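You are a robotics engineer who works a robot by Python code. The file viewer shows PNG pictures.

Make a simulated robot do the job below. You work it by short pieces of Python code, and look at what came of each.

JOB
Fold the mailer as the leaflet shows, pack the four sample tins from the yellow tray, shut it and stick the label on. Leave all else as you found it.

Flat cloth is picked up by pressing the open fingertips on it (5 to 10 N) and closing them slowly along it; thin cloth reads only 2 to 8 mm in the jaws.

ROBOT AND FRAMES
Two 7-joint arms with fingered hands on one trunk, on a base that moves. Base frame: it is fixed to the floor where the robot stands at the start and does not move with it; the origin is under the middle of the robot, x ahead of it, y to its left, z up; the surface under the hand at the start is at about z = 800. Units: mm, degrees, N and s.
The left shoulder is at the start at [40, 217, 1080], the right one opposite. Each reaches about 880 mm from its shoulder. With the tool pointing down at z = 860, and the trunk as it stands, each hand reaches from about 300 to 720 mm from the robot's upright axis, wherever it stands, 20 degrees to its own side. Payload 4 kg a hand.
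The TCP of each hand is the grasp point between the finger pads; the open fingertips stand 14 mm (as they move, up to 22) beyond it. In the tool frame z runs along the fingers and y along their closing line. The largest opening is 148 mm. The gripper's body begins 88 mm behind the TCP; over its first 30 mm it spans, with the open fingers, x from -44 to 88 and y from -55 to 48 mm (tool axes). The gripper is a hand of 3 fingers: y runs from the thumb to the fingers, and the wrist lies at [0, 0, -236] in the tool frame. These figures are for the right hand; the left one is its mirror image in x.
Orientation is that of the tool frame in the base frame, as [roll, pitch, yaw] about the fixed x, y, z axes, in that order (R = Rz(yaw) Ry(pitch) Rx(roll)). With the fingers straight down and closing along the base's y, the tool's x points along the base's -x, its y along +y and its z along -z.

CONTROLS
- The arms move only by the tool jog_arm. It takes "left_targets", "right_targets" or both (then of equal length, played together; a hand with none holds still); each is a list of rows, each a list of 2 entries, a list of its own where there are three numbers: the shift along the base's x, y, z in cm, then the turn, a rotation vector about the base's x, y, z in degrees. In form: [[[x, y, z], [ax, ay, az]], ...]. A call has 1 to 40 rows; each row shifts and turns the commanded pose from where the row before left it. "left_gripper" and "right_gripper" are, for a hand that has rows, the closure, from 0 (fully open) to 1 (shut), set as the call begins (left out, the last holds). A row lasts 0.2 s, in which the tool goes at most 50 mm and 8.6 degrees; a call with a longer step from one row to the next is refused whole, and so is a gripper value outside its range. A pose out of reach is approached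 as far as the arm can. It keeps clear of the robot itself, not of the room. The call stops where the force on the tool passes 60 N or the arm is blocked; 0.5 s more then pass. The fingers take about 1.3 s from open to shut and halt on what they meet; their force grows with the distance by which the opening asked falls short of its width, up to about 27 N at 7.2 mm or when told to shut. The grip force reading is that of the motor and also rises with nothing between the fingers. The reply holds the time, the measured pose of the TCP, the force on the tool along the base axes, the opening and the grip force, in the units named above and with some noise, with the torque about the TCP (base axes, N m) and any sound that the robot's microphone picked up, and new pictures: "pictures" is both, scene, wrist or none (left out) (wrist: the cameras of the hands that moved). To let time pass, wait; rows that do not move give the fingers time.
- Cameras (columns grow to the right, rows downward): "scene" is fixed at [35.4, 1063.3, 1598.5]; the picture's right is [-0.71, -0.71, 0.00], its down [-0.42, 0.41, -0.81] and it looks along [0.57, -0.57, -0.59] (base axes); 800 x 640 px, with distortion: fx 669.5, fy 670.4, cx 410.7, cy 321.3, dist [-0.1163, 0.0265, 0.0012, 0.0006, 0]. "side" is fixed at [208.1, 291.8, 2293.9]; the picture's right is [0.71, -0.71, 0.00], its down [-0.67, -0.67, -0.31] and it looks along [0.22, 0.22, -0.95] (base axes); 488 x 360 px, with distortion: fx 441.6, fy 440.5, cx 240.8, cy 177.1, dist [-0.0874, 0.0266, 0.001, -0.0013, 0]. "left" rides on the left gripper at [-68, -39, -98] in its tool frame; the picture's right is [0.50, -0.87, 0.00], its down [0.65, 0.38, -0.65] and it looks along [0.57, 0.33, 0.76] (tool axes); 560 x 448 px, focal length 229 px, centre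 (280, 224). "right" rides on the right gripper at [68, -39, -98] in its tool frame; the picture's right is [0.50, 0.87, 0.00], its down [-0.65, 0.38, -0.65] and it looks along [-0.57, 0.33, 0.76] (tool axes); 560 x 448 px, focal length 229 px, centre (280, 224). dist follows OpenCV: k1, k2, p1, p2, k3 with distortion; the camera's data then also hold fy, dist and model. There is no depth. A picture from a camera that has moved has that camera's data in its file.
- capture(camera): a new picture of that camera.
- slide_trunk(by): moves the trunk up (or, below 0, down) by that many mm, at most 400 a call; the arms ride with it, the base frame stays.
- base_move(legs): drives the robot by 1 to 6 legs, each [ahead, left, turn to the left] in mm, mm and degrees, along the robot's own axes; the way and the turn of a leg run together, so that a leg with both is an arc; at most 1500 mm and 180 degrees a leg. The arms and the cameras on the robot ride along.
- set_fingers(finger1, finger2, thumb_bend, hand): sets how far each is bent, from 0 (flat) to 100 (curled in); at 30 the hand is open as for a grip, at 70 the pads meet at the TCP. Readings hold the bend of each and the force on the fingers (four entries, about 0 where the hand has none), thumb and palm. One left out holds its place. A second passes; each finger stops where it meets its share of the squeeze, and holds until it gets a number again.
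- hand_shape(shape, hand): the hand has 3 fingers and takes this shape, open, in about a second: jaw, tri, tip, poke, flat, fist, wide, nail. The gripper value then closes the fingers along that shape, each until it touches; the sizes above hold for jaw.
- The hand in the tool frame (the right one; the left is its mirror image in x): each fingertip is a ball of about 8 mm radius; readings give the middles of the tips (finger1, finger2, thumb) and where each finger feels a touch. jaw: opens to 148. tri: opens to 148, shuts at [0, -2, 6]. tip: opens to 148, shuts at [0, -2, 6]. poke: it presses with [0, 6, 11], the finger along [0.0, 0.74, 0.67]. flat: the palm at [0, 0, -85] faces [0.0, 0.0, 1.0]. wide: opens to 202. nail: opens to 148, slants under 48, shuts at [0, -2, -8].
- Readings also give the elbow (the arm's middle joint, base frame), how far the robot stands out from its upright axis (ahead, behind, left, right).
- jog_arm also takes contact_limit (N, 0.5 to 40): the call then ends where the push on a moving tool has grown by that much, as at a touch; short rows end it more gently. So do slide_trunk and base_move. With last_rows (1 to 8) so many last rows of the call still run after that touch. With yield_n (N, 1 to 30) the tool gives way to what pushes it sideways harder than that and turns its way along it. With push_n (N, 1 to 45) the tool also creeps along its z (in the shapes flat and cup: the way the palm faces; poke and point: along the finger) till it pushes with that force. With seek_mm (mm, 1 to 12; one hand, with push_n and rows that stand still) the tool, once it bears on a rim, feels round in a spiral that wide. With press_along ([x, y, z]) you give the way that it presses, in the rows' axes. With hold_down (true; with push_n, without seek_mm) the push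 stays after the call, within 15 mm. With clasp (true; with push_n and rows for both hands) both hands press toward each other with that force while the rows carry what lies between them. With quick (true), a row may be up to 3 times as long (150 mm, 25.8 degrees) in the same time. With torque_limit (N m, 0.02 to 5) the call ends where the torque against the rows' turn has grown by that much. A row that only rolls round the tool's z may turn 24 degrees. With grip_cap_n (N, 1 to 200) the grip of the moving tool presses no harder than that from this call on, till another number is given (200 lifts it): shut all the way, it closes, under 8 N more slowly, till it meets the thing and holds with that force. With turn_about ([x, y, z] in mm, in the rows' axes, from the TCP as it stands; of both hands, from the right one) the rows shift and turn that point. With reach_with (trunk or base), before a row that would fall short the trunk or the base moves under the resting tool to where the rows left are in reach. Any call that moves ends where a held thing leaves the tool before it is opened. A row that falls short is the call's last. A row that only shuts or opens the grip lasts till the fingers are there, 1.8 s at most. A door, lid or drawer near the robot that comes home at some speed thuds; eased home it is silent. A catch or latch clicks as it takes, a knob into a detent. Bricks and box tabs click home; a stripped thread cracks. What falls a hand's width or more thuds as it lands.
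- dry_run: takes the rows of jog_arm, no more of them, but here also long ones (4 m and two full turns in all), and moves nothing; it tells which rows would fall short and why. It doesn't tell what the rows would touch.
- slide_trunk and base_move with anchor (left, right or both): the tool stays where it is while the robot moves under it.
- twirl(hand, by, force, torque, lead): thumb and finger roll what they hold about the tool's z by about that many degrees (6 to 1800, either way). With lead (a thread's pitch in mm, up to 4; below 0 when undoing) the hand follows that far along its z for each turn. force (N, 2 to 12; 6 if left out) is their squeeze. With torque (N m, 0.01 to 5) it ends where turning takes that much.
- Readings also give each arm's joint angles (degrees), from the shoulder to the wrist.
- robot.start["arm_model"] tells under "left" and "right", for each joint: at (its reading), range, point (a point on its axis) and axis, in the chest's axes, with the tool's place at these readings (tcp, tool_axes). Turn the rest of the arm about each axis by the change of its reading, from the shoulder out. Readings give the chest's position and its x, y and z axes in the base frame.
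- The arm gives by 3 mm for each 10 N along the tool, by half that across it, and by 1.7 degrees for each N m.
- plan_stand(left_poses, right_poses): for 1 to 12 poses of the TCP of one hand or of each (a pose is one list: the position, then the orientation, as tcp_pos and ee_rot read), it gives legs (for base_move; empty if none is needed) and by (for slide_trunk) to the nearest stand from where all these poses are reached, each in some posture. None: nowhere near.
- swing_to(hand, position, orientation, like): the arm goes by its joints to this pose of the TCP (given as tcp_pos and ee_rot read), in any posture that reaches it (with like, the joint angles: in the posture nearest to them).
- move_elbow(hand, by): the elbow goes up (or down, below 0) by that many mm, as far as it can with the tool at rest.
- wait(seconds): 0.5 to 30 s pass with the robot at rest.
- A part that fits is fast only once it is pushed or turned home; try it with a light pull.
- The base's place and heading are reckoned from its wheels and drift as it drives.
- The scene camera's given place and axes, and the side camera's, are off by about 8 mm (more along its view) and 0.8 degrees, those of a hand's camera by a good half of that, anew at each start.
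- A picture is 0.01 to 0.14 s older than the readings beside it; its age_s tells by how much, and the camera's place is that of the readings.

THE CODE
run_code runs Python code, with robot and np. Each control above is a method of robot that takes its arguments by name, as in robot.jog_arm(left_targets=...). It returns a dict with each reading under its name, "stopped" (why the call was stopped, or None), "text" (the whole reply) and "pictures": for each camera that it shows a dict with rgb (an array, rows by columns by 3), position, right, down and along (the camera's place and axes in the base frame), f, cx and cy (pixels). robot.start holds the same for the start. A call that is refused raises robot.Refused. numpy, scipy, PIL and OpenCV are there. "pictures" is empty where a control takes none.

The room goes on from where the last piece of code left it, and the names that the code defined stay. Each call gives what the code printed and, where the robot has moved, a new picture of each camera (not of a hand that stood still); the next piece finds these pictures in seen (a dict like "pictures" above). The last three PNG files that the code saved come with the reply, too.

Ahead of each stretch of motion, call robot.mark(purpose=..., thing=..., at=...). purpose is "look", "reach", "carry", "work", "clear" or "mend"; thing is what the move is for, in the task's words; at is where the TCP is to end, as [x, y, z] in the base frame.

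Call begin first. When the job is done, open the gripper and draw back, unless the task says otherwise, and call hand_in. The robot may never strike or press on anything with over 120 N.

Request:
begin()

```text
The code runs in /workdir/runs/start0.
clock: 0.0
left_tcp_pos: [391.5, 414.4, 1002.7]
left_ee_rot: [-179.9, 0.0, -180.0]
left_force: [-0.7, -0.2, 0.5]
left_wrist_torque: [0.0, 0.01, 0.0]
left_grip_width: 148.0
left_finger_force: 0.0
left_shape: jaw
left_bend: [30.0, 30.0, 30.0]
left_finger forces: [0.0, 0.0, 0.0, 0.0, 0.0, 0.0]
left_fingertips: [[-71.6, 40.1, 6.2], [71.5, 41.1, 6.6], [0.3, -82.2, 6.3]]
left_joint angles: [105.8, 71.6, -78.3, 108.7, -137.3, 149.3, -110.8]
left_elbow: [175.0, 553.4, 1125.4]
right_tcp_pos: [448.8, 64.4, 980.8]
right_ee_rot: [-179.8, -0.1, -180.0]
right_force: [0.0, 0.4, 0.3]
right_wrist_torque: [0.03, 0.01, -0.01]
right_grip_width: 147.8
right_finger_force: 0.1
right_shape: jaw
right_bend: [30.0, 30.0, 30.0]
right_finger forces: [0.0, 0.1, 0.0, 0.0, 0.1, 0.0]
right_fingertips: [[71.0, 41.1, 6.5], [-71.5, 41.4, 6.1], [0.4, -82.8, 6.6]]
right_joint angles: [102.1, 3.4, -80.5, 87.7, -122.2, 125.1, 132.5]
right_elbow: [399.0, -209.5, 1160.6]
trunk travel left (down, up): [-250.0, 256.0]
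robot x, y, heading: [1.3, 0.0, -0.1]
stands out: [531.0, 276.0, 626.0, 278.0]
chest position: [5.5, 1.9, 1080.6]
chest axes: [[1.0, 0.0, -0.0041], [0.0, 1.0, -0.0021], [0.0041, 0.0021, 1.0]]
at 0 s; pictures: scene, right, left, side
```

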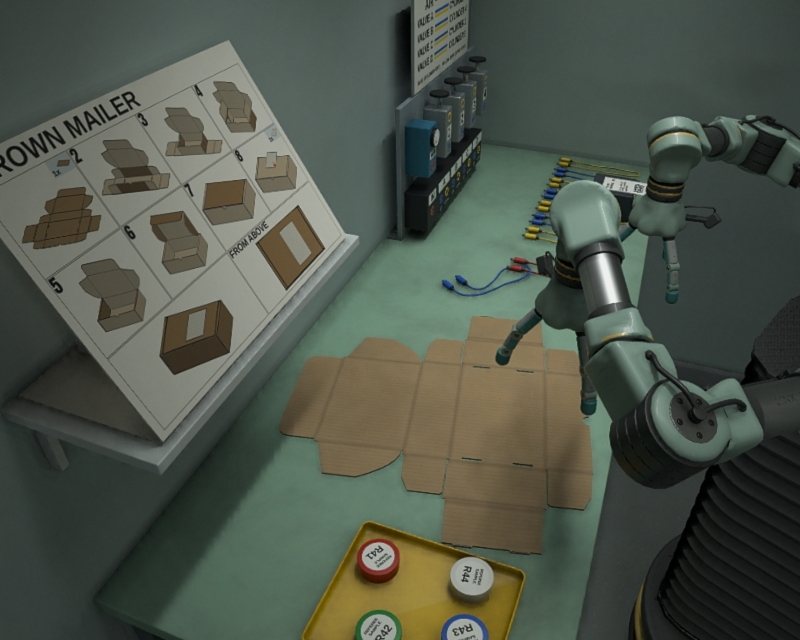

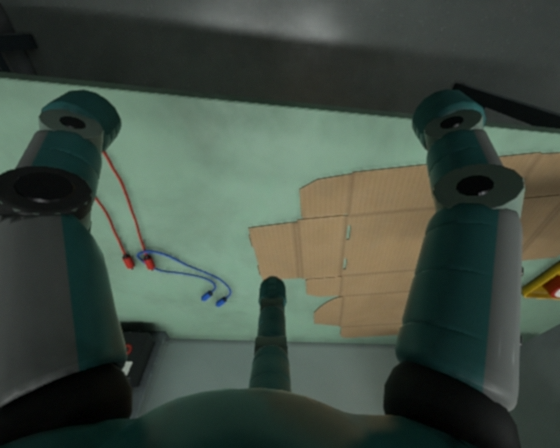

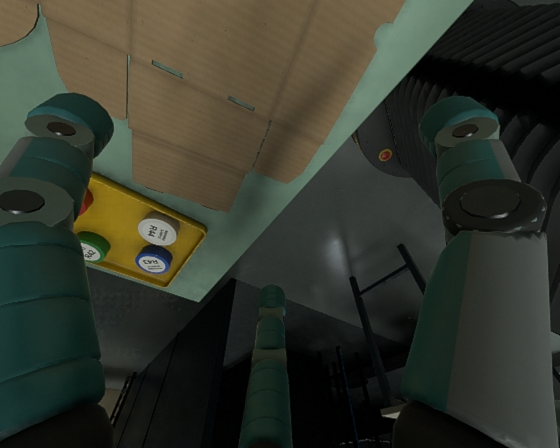

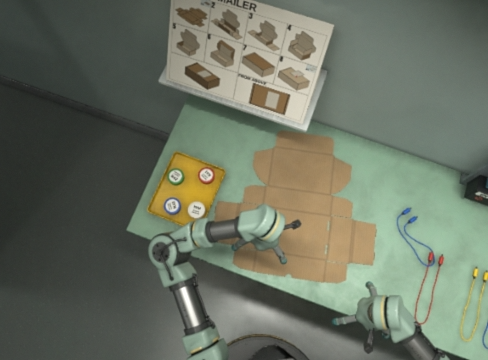

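```python
import cv2, numpy as np
from PIL import Image
print(robot.start.keys())
for k,v in robot.start['pictures'].items():
    print(k, {kk:(vv if kk!='rgb' else vv.shape) for kk,vv in v.items()})
print(robot.start['arm_model'])
print([m for m in dir(robot) if not m.startswith('_')])
s=robot.start['pictures']['scene']['rgb']
Image.fromarray(s[20:460,0:380]).resize((1330,1540),Image.LANCZOS).save('leaf.png')
s2=robot.start['pictures']['side']['rgb']
Image.fromarray(s2).resize((488*3,360*3),Image.LANCZOS).save('side.png')
```

```text
dict_keys(['stopped', 'text', 'clock', 'left_tcp_pos', 'left_ee_rot', 'left_force', 'left_wrist_torque', 'left_grip_width', 'left_finger_force', 'left_shape', 'left_bend', 'left_finger forces', 'left_fingertips', 'left_joint angles', 'left_elbow', 'right_tcp_pos', 'right_ee_rot', 'right_force', 'right_wrist_torque', 'right_grip_width', 'right_finger_force', 'right_shape', 'right_bend', 'right_finger forces', 'right_fingertips', 'right_joint angles', 'right_elbow', 'trunk travel left (down, up)', 'robot x, y, heading', 'stands out', 'chest position', 'chest axes', 'pictures', 'arm_model'])
scene {'position': array([  35.4, 1063.3, 1598.5]), 'right': array([-0.7058, -0.7084,  0.    ]), 'down': array([-0.4156,  0.414 , -0.8099]), 'along': array([ 0.5737, -0.5716, -0.5866]), 'f': 669.5, 'cx': 410.7, 'cy': 321.3, 'fy': 670.4, 'dist': array([-0.1163,  0.0265,  0.0012,  0.0006,  0.    ]), 'model': 'radial', 'age_s': 0.105, 'rgb': (640, 800, 3)}
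right {'position': array([ 381.7,   25. , 1077.9]), 'right': array([-0.4998,  0.8661, -0.0017]), 'down': array([0.6558, 0.3796, 0.6525]), 'along': array([ 0.5659,  0.325 , -0.7578]), 'f': 229.2, 'cx': 280.0, 'cy': 224.0, 'age_s': 0.108, 'rgb': (448, 560, 3)}
left {'position': array([ 458.6,  375.1, 1099.7]), 'right': array([-0.4994, -0.8664,  0.0024]), 'down': array([-0.6551,  0.3794,  0.6534]), 'along': array([-0.567 ,  0.3247, -0.7571]), 'f': 229.2, 'cx': 280.0, 'cy': 224.0, 'age_s': 0.129, 'rgb': (448, 560, 3)}
side {'position': array([ 208.1,  291.8, 2293.9]), 'right': array([ 0.7069, -0.7073,  0.    ]), 'down': array([-0.6722, -0.6718, -0.311 ]), 'along': array([ 0.22  ,  0.2199, -0.9504]), 'f': 441.6, 'cx': 240.8, 'cy': 177.1, 'fy': 440.5, 'dist': array([-0.0874,  0.0266,  0.001 , -0.0013,  0.    ]), 'model': 'radial', 'age_s': 0.117, 'rgb': (360, 488, 3)}
{'left': {'at': [105.78, 71.65, -78.33, 108.71, -137.3, 149.34, -110.82], 'range': [[-66.0, 170.0], [-23.0, 147.0], [-147.0, 147.0], [2.0, 144.0], [-164.0, 164.0], [-164.0, 164.0], [-172.0, 172.0]], 'point': [[35.5, 144.1, 1.3], [35.5, 214.2, 1.4], [68.7, 318.2, 11.2], [171.2, 551.5, 47.4], [249.8, 522.5, 89.7], [381.3, 409.6, 164.9], [381.7, 409.8, 109.9]], 'axis': [[0.0, -1.0, -0.0021], [-0.2759, -0.0021, 0.9612], [-0.3026, -0.9489, -0.0889], [0.4548, -0.0618, -0.8884], [-0.6962, 0.5974, -0.398], [-0.3115, 0.8077, 0.5006], [-0.0074, -0.0034, 1.0]], 'slides': [False, False, False, False, False, False, False], 'tcp': [383.1, 410.4, -70.8], 'tool_axes': [[-1.0, 0.0, -0.0074], [0.0, 1.0, 0.0034], [0.0074, 0.0034, -1.0]]}, 'right': {'at': [102.08, 3.41, -80.47, 87.74, -122.25, 125.1, 132.49], 'range': [[-66.0, 170.0], [-23.0, 147.0], [-147.0, 147.0], [2.0, 144.0], [-164.0, 164.0], [-164.0, 164.0], [-172.0, 172.0]],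 'point': [[35.5, -148.7, 0.7], [35.5, -218.9, 0.5], [142.4, -225.4, 23.8], [392.4, -211.2, 83.6], [427.0, -126.9, 106.1], [438.4, 58.4, 141.0], [438.8, 58.6, 86.0]], 'axis': [[0.0, -1.0, -0.0021], [0.2134, 0.0021, -0.977], [0.9752, -0.0598, 0.2129], [-0.2201, -0.1673, 0.961], [0.0603, 0.981, 0.1846], [-0.5812, 0.6401, -0.5024], [0.0074, 0.0032, -1.0]], 'slides': [False, False, False, False, False, False, False], 'tcp': [440.1, 59.1, -94.7], 'tool_axes': [[-1.0, 0.0, -0.0074], [0.0, 1.0, 0.0032], [0.0074, 0.0032, -1.0]]}}
['Refused', 'start']
at 0 s; pictures: leaf.png, side.png
```

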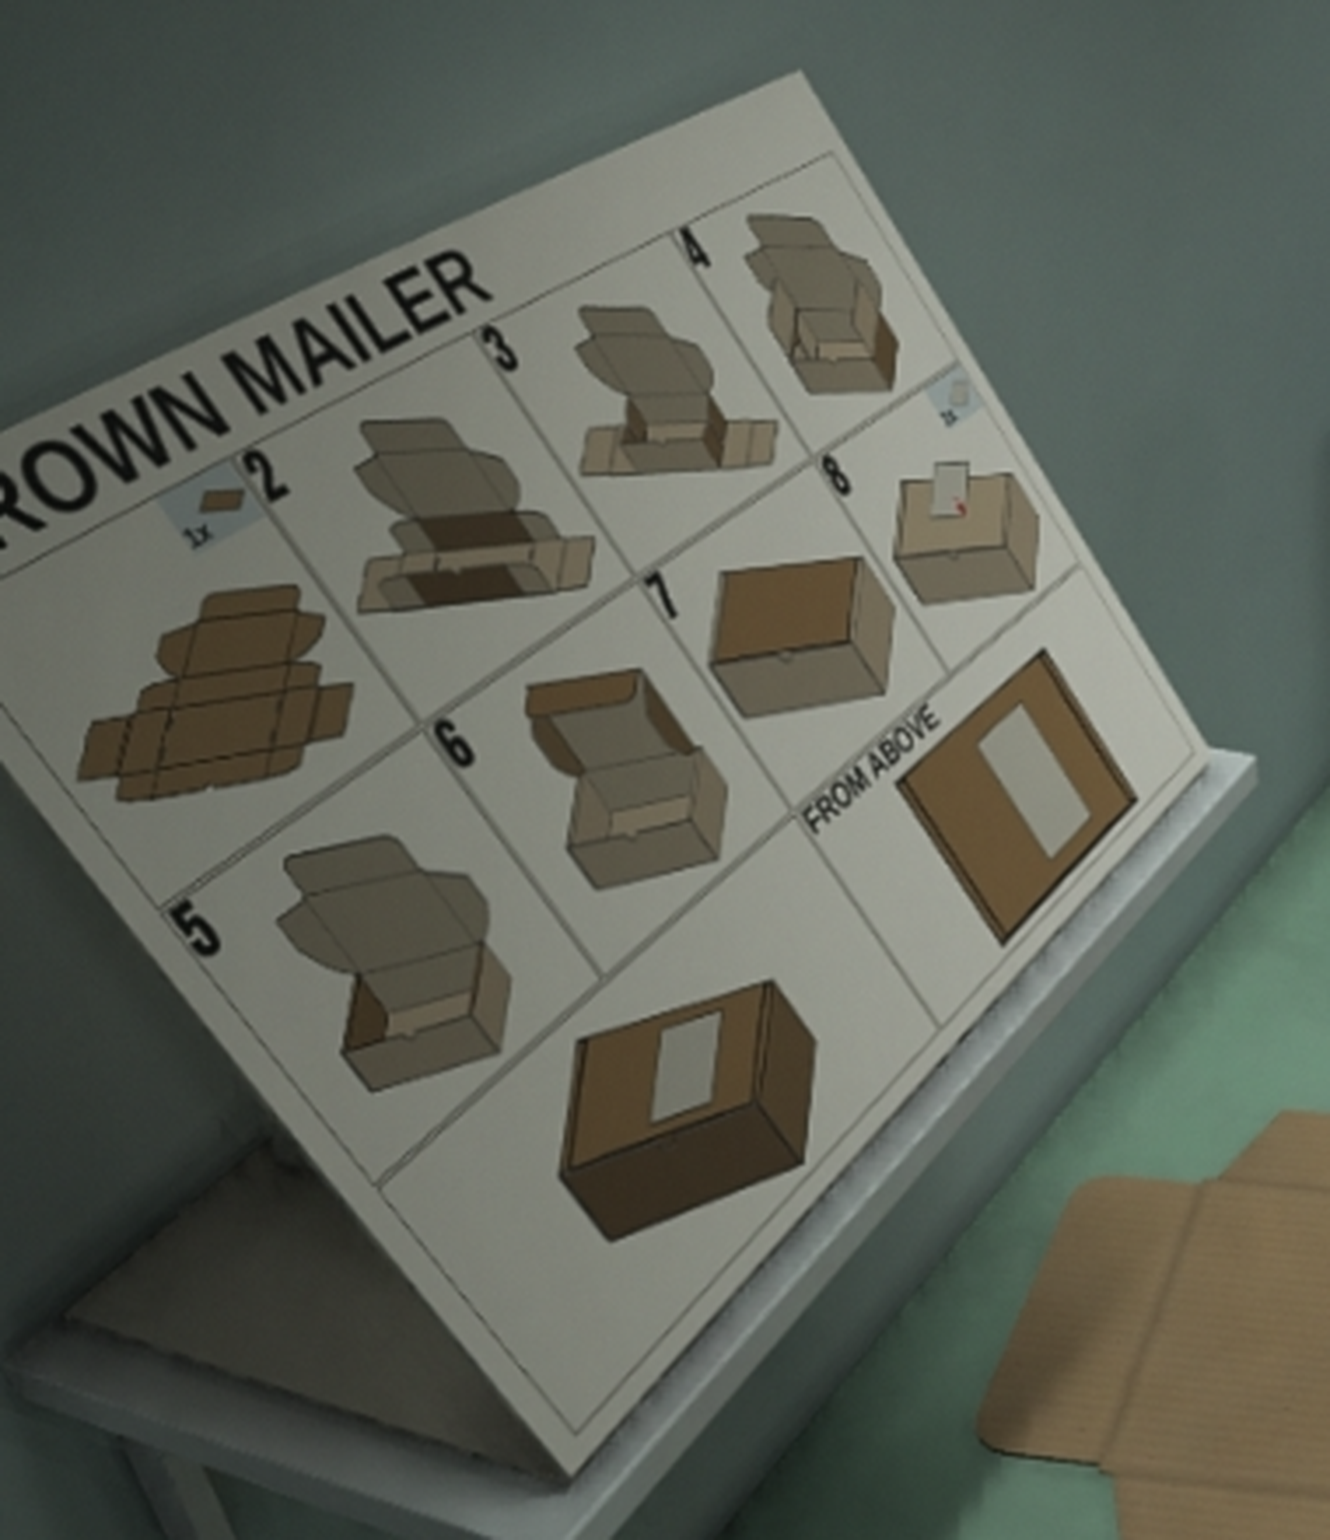

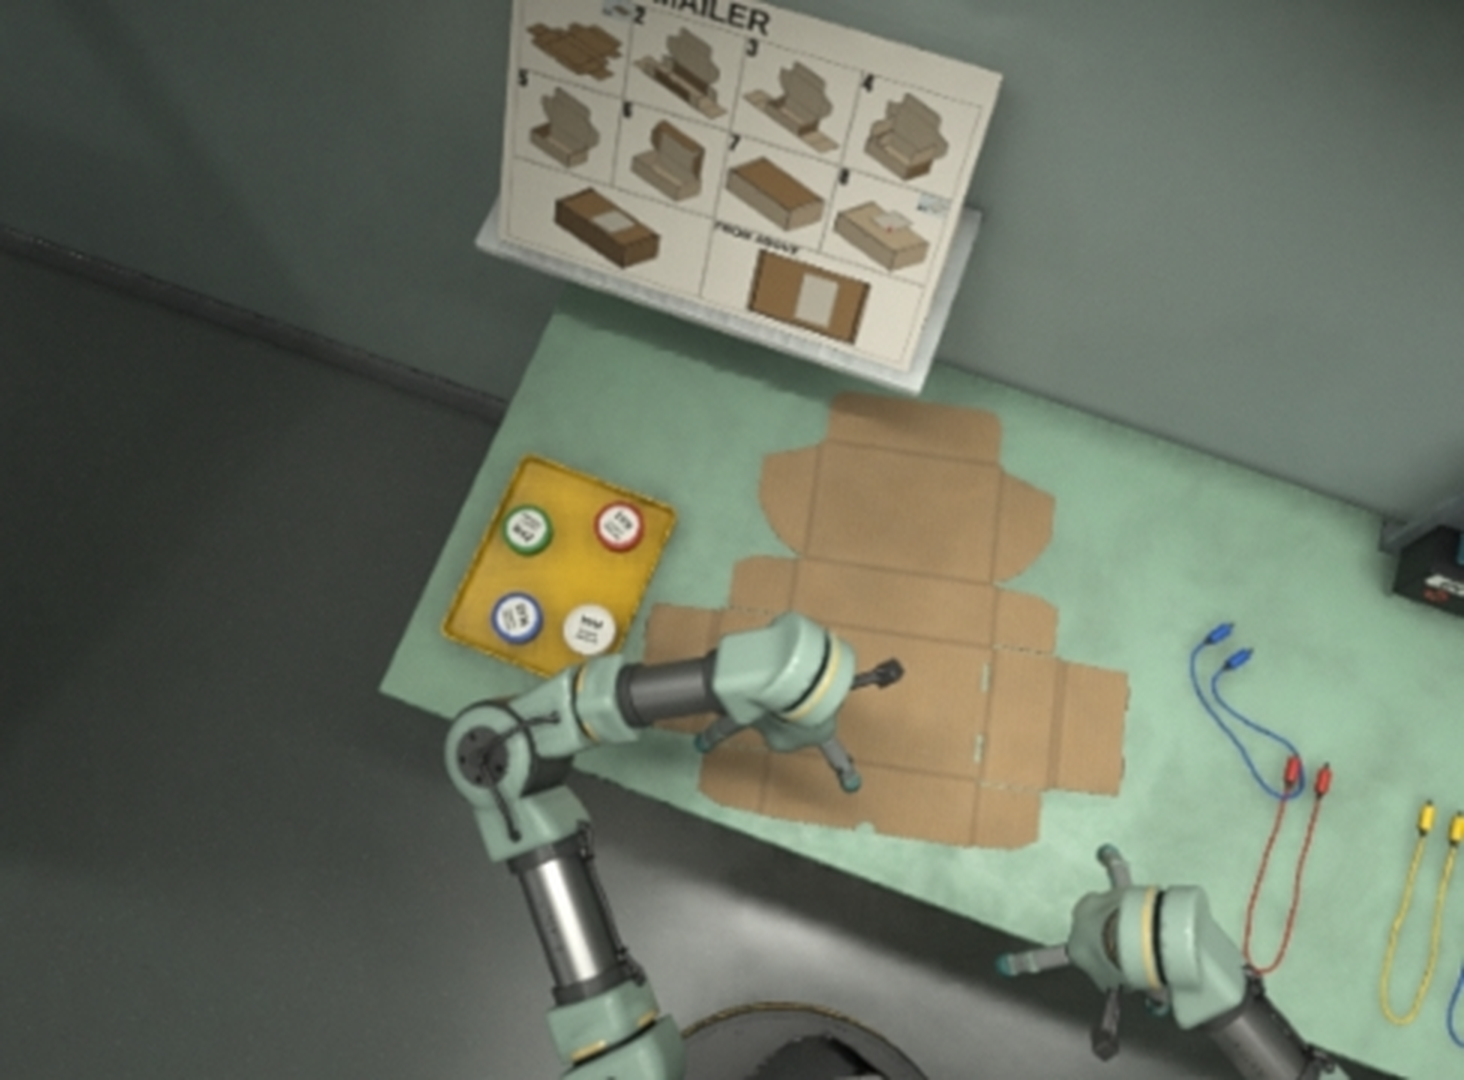

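```python
from scipy.spatial.transform import Rotation as Rot
def camR(c): return np.stack([c['right'],c['down'],c['along']])
def proj(c,P):
    P=np.asarray(P,float); q=(P-c['position'])@camR(c).T
    x=q[...,0]/q[...,2]; y=q[...,1]/q[...,2]
    if 'dist' in c:
        k1,k2,p1,p2,k3=c['dist']; r2=x*x+y*y
        d=1+k1*r2+k2*r2**2+k3*r2**3
        x,y=x*d+2*p1*x*y+p2*(r2+2*x*x), y*d+p1*(r2+2*y*y)+2*p2*x*y
    u=np.stack([c['f']*x+c['cx'],c.get('fy',c['f'])*y+c['cy']],-1)
    u[q[...,2]<=0]=-1e4
    return u
def ray(c,uv):
    uv=np.asarray(uv,float)
    K=np.array([[c['f'],0,c['cx']],[0,c.get('fy',c['f']),c['cy']],[0,0,1]])
    n=cv2.undistortPoints(uv.reshape(-1,1,2),K,c.get('dist',np.zeros(5))).reshape(-1,2)
    d=np.c_[n,np.ones(len(n))]@camR(c)
    return (d/np.linalg.norm(d,axis=1,keepdims=True)).reshape(uv.shape[:-1]+(3,))
def onz(c,uv,z=800):
    d=ray(c,uv); t=(z-c['position'][2])/d[...,2]
    return c['position']+d*t[...,None]
def avg(cam,n=8):
    cs=[robot.capture(camera=cam)['pictures'][cam] for _ in range(n)]
    c=dict(cs[-1]); c['rgb']=np.mean([x['rgb'].astype(float) for x in cs],0).round().astype(np.uint8); return c
def ortho(c,O,ex,ey,w,h,s=1.0):
    # picture: col along ex, row along ey from O
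    ii,jj=np.meshgrid(np.arange(int(w*s))/s,np.arange(int(h*s))/s)
    P=np.asarray(O,float)+ii[...,None]*np.asarray(ex)+jj[...,None]*np.asarray(ey)
    u=proj(c,P).astype(np.float32)
    return cv2.remap(c['rgb'],u[...,0],u[...,1],cv2.INTER_CUBIC)
sc0=avg('scene'); sd0=avg('side'); l0=avg('left'); r0=avg('right')
print(robot.capture(camera='scene')['text'])
for c,n in((sc0,'sc'),(sd0,'sd')):
    Image.fromarray(ortho(c,[1200,1100,800],[0,-1,0],[-1,0,0],1700,1200,0.9)).save(n+'_o.png')
Image.fromarray(sc0['rgb'][130:300,480:720]).resize((1440,1020),Image.LANCZOS).save('lab.png')
```

```text
taken
at 0 s; pictures: sc_o.png, sd_o.png, lab.png
```

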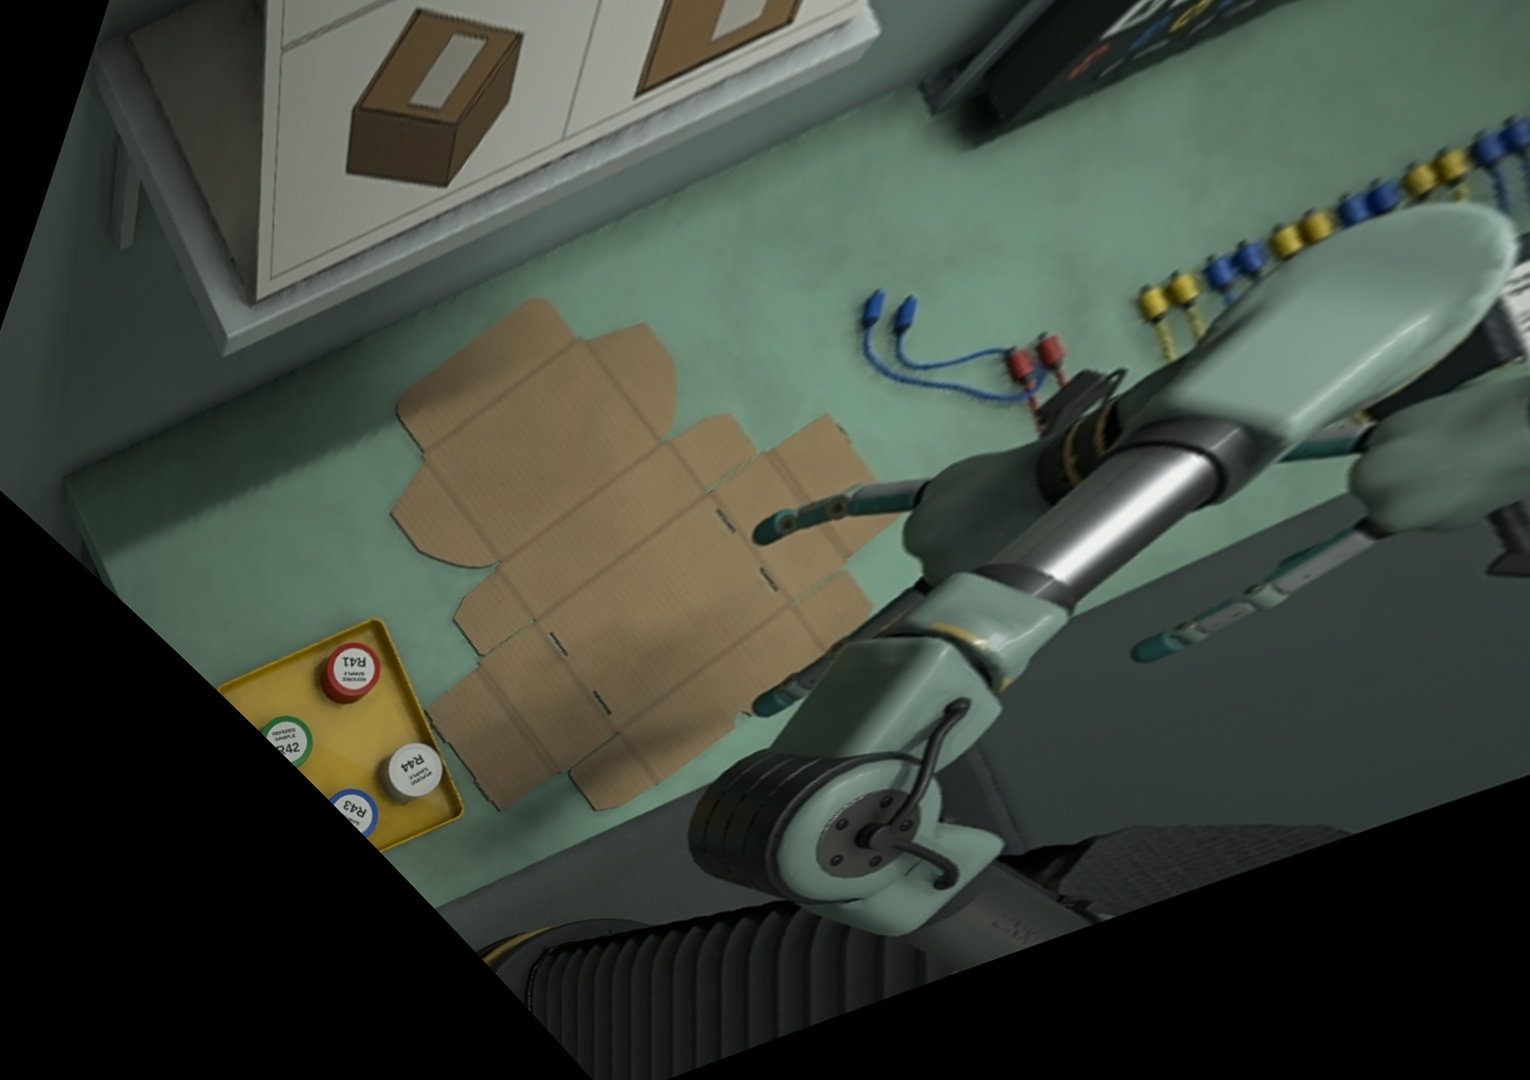

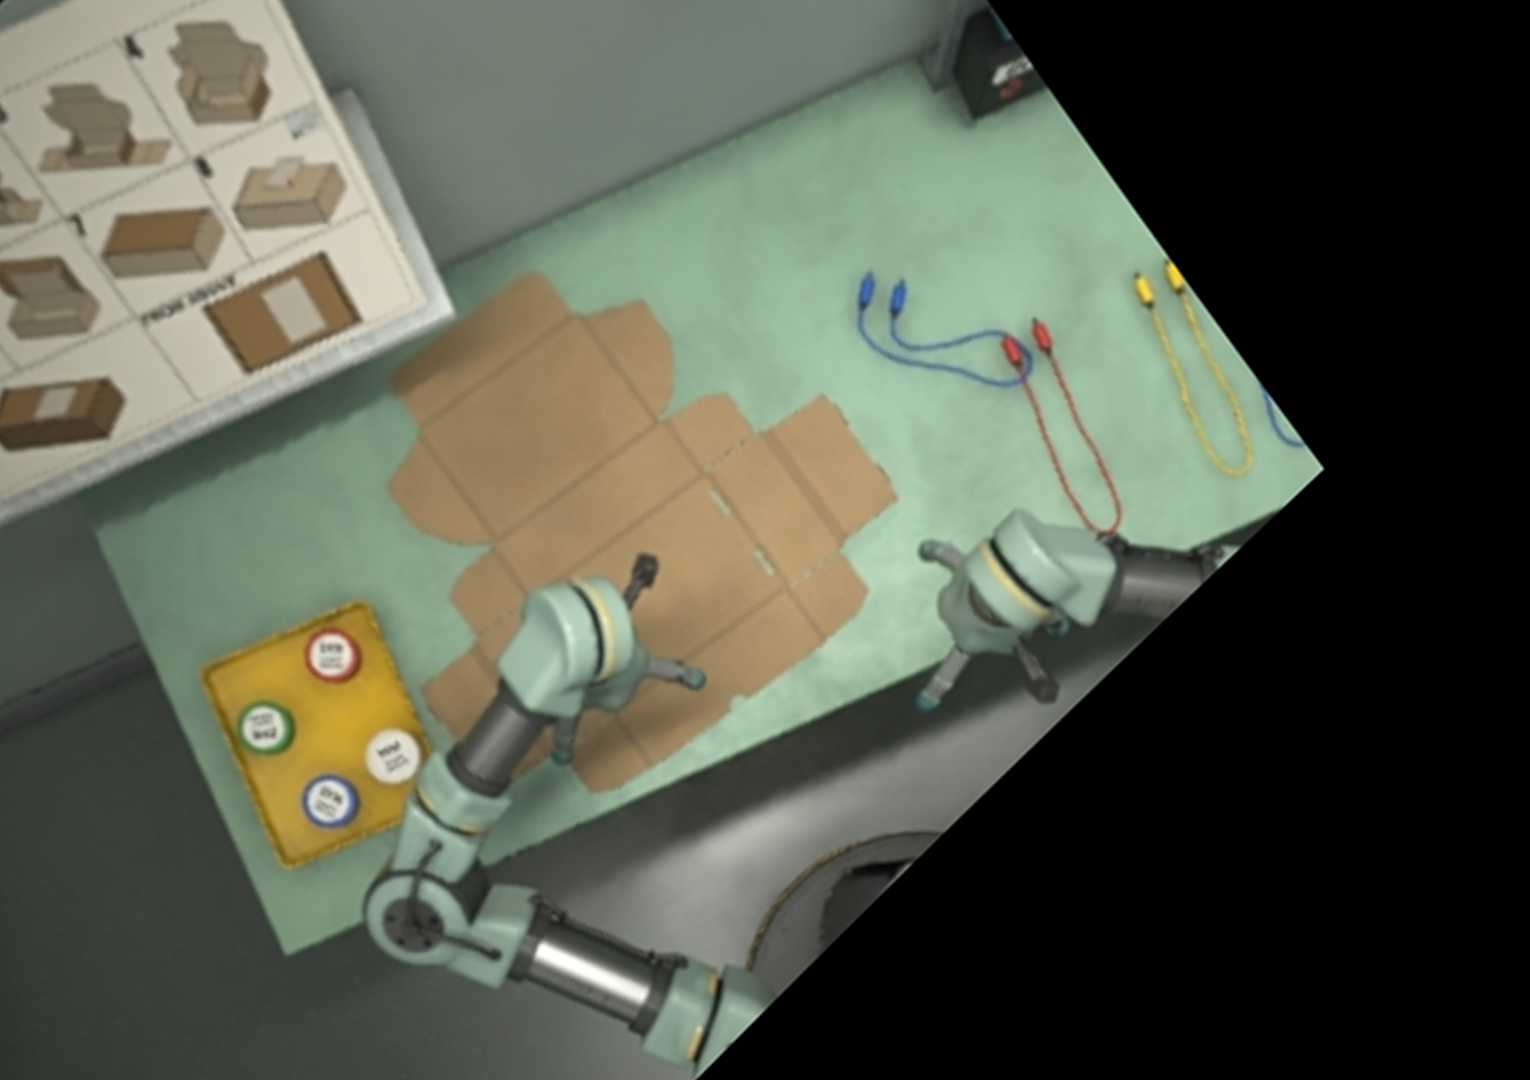

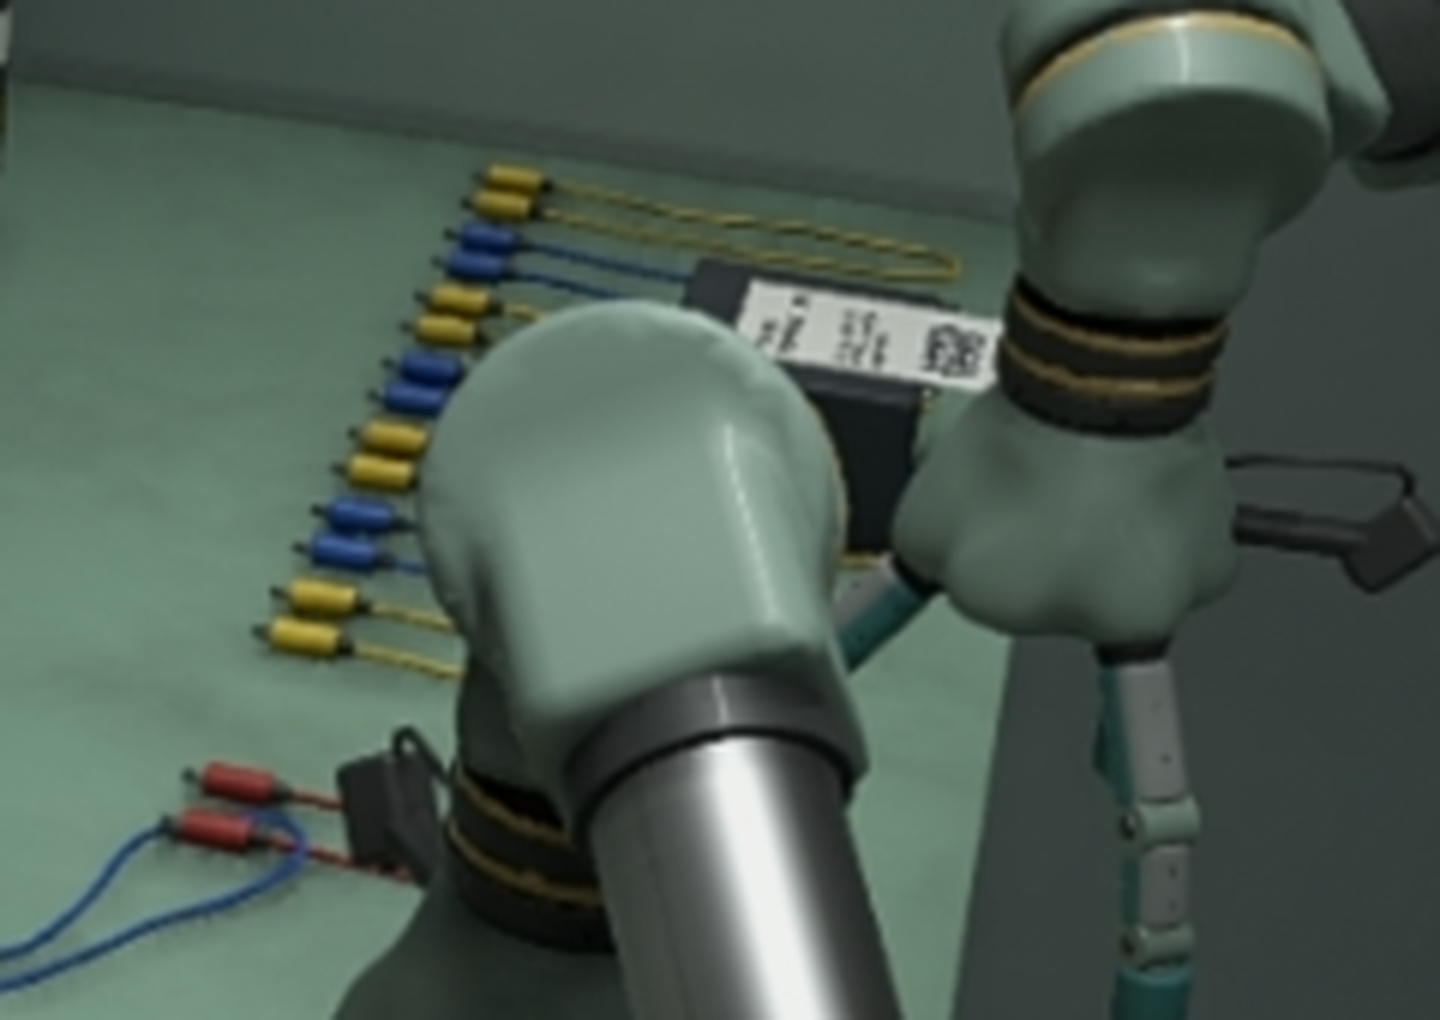

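```python
src=np.array([[800/3.5,70/3.5+20],[1213/3.5,760/3.5+20],[570/3.5,1480/3.5+20],[-38,165]],np.float32)
# homography from inner frame corners
src=np.array([[835/3.5,152/3.5+20],[1195/3.5,752/3.5+20],[578/3.5,1437/3.5+20],[165/3.5,908/3.5+20]],np.float32)
K=np.array([[sc0['f'],0,sc0['cx']],[0,sc0['fy'],sc0['cy']],[0,0,1]])
big=avg('scene',16)
und=cv2.undistort(big['rgb'],K,sc0['dist'],None,np.array([[K[0,0]*3,0,K[0,2]*3+200],[0,K[1,1]*3,K[1,2]*3],[0,0,1]]))
m1,m2=cv2.initUndistortRectifyMap(K,sc0['dist'],None,np.array([[K[0,0]*3,0,K[0,2]*3+200],[0,K[1,1]*3,K[1,2]*3],[0,0,1]]),(1600,1600),cv2.CV_32FC1)
und=cv2.remap(big['rgb'],m1,m2,cv2.INTER_CUBIC)
su=cv2.undistortPoints(src.reshape(-1,1,2),K,sc0['dist']).reshape(-1,2)*[K[0,0]*3,K[1,1]*3]+[K[0,2]*3+200,K[1,2]*3]
H=cv2.getPerspectiveTransform(su.astype(np.float32),np.array([[1550,50],[1550,1150],[50,1150],[50,400]],np.float32))
w=cv2.warpPerspective(und,H,(1600,1200),flags=cv2.INTER_CUBIC)
Image.fromarray(np.clip(w*1.5,0,255).astype(np.uint8)).save('leaf2.png')
th=np.radians(35.5); ea=np.array([np.cos(th),np.sin(th),0]); eb=np.array([-np.sin(th),np.cos(th),0])
C0=np.array([520,365,800.])
for c,n in ((big,'sc'),(sd0,'sd')):
    im=ortho(c,C0+ea*420+eb*350,-eb,-ea,700,620,2)
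    Image.fromarray(np.clip(im*1.3,0,255).astype(np.uint8)).save(n+'_o.png')
```

```text
at 0 s; pictures: leaf2.png, sc_o.png, sd_o.png
```

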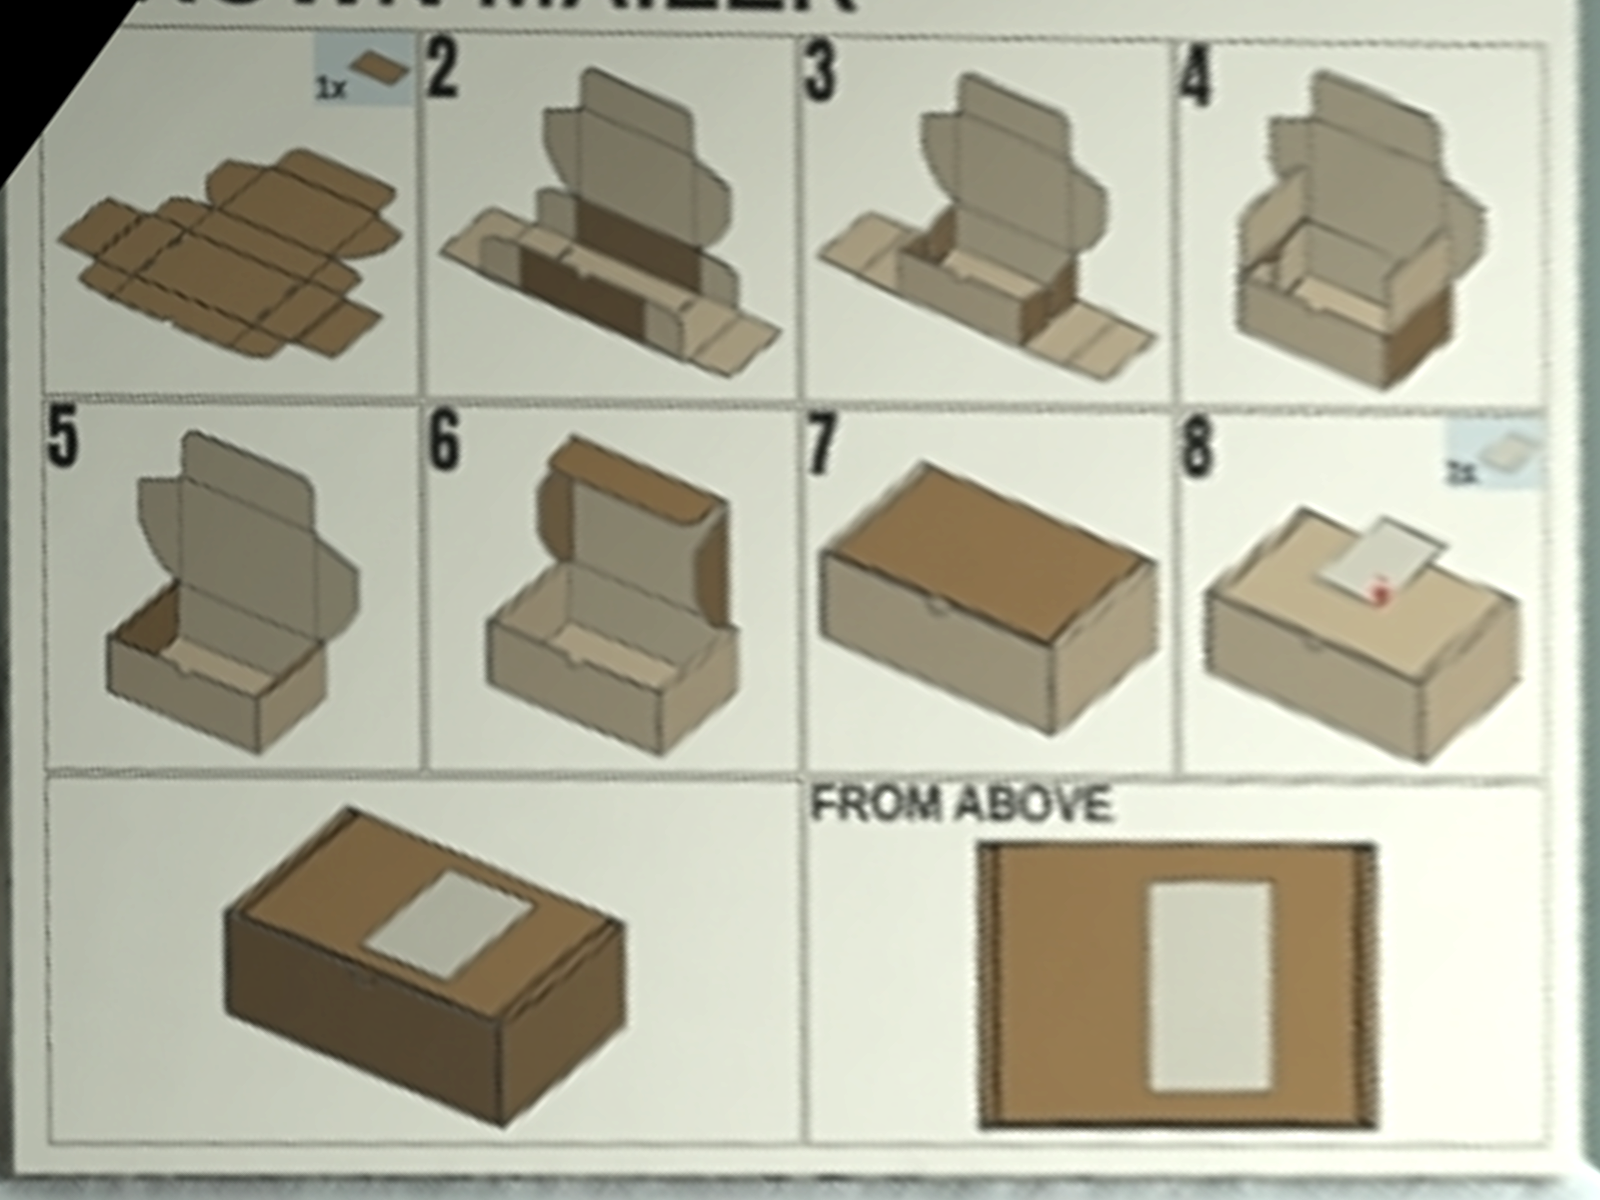

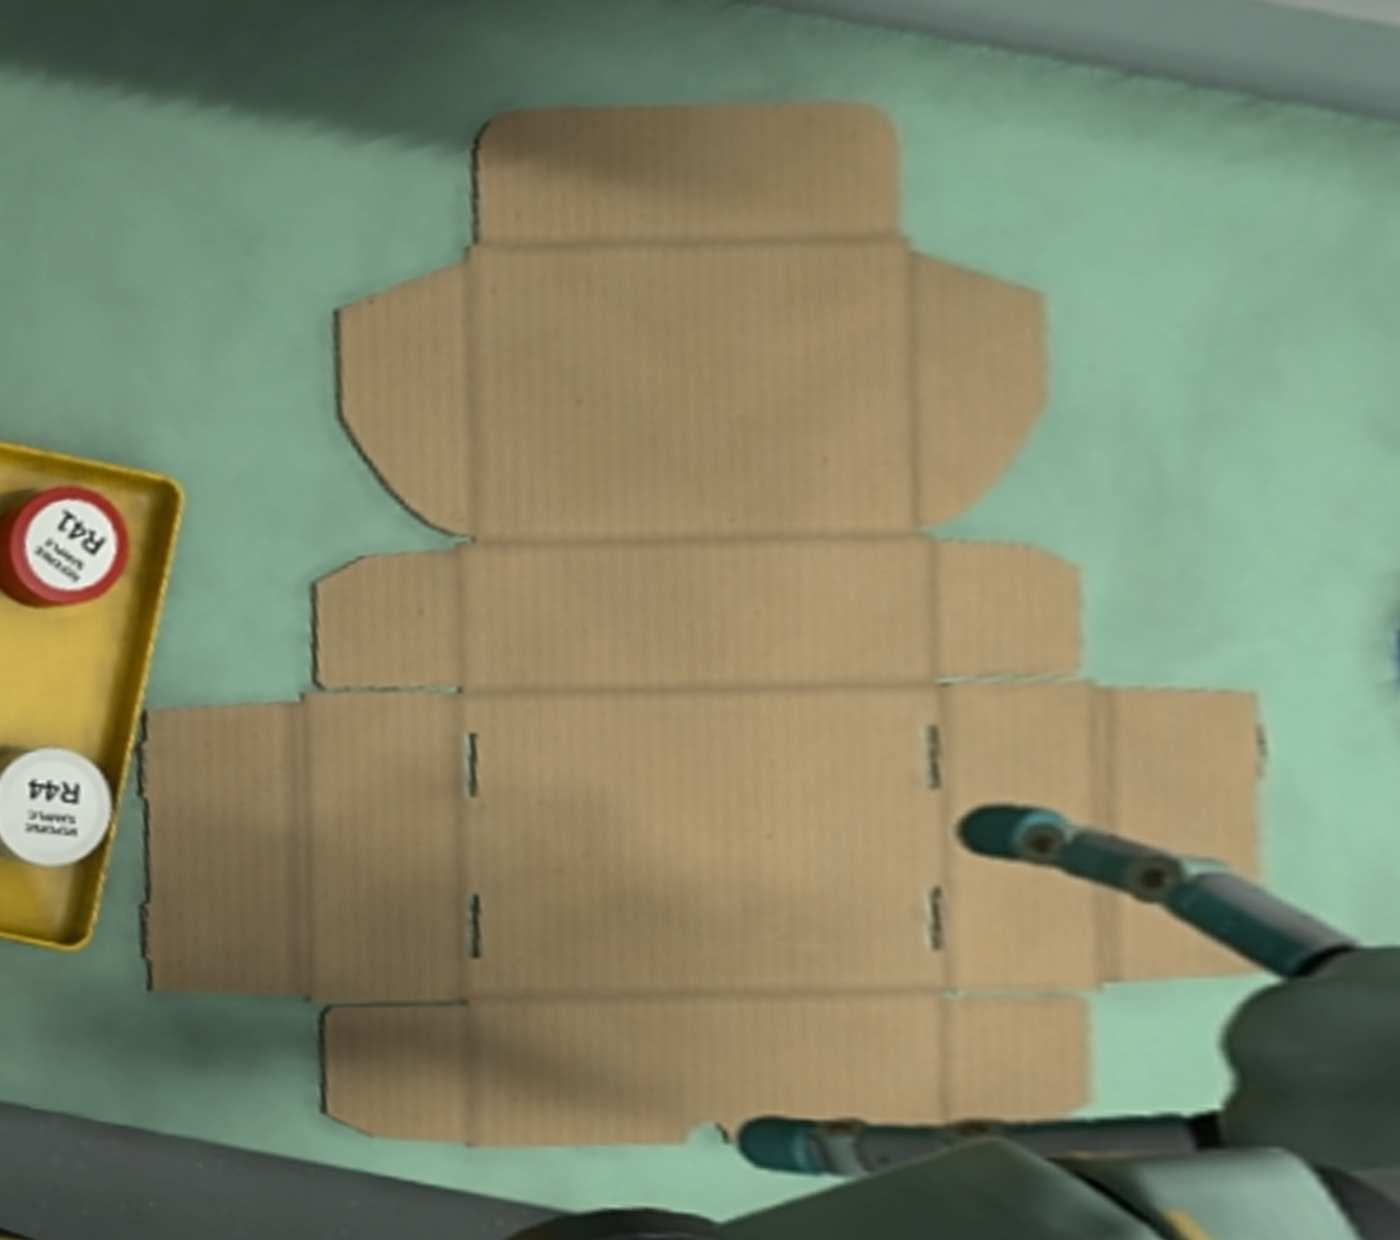

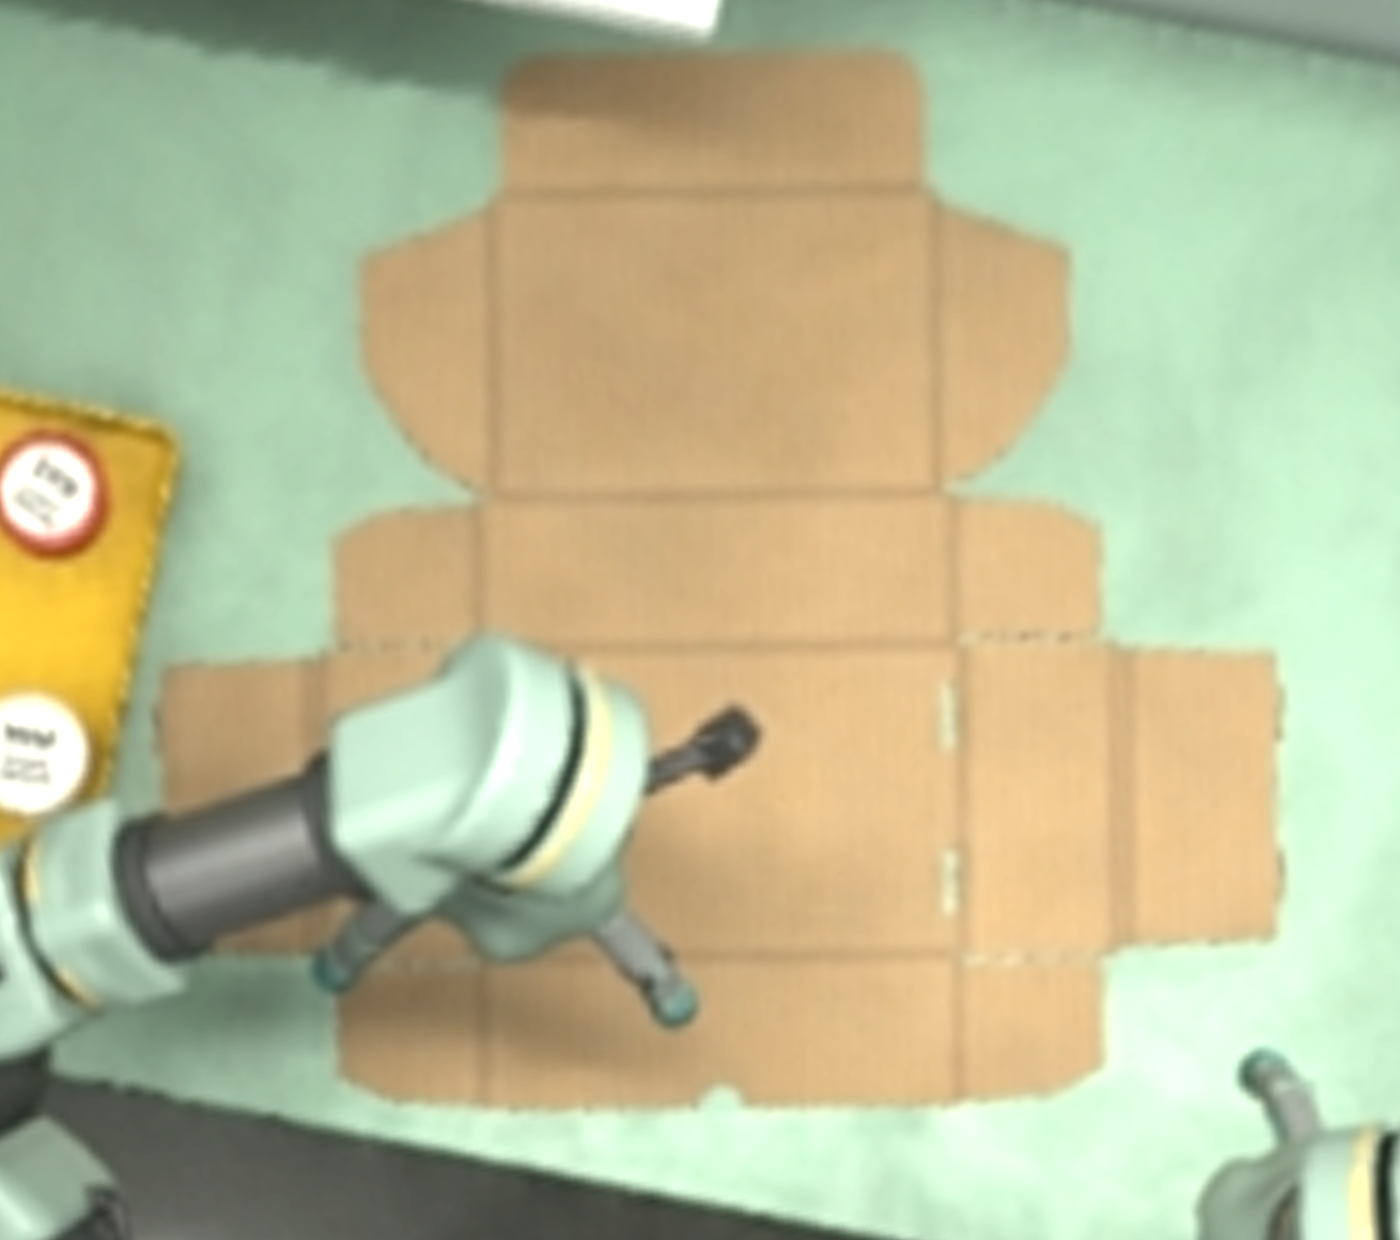

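```python
def crop(c,x0,y0,x1,y1,s,name,g=1.3):
    im=Image.fromarray(np.clip(c['rgb'][y0:y1,x0:x1]*g,0,255).astype(np.uint8)).resize((int((x1-x0)*s),int((y1-y0)*s)),Image.BICUBIC); im.save(name); return im
crop(big,480,170,740,430,5,'a.png',1.6)
crop(l0,0,0,560,448,2.5,'b.png',1.5)
crop(r0,0,0,560,448,2.5,'c.png',1.3)
```

```text
at 0 s; pictures: a.png, b.png, c.png
```

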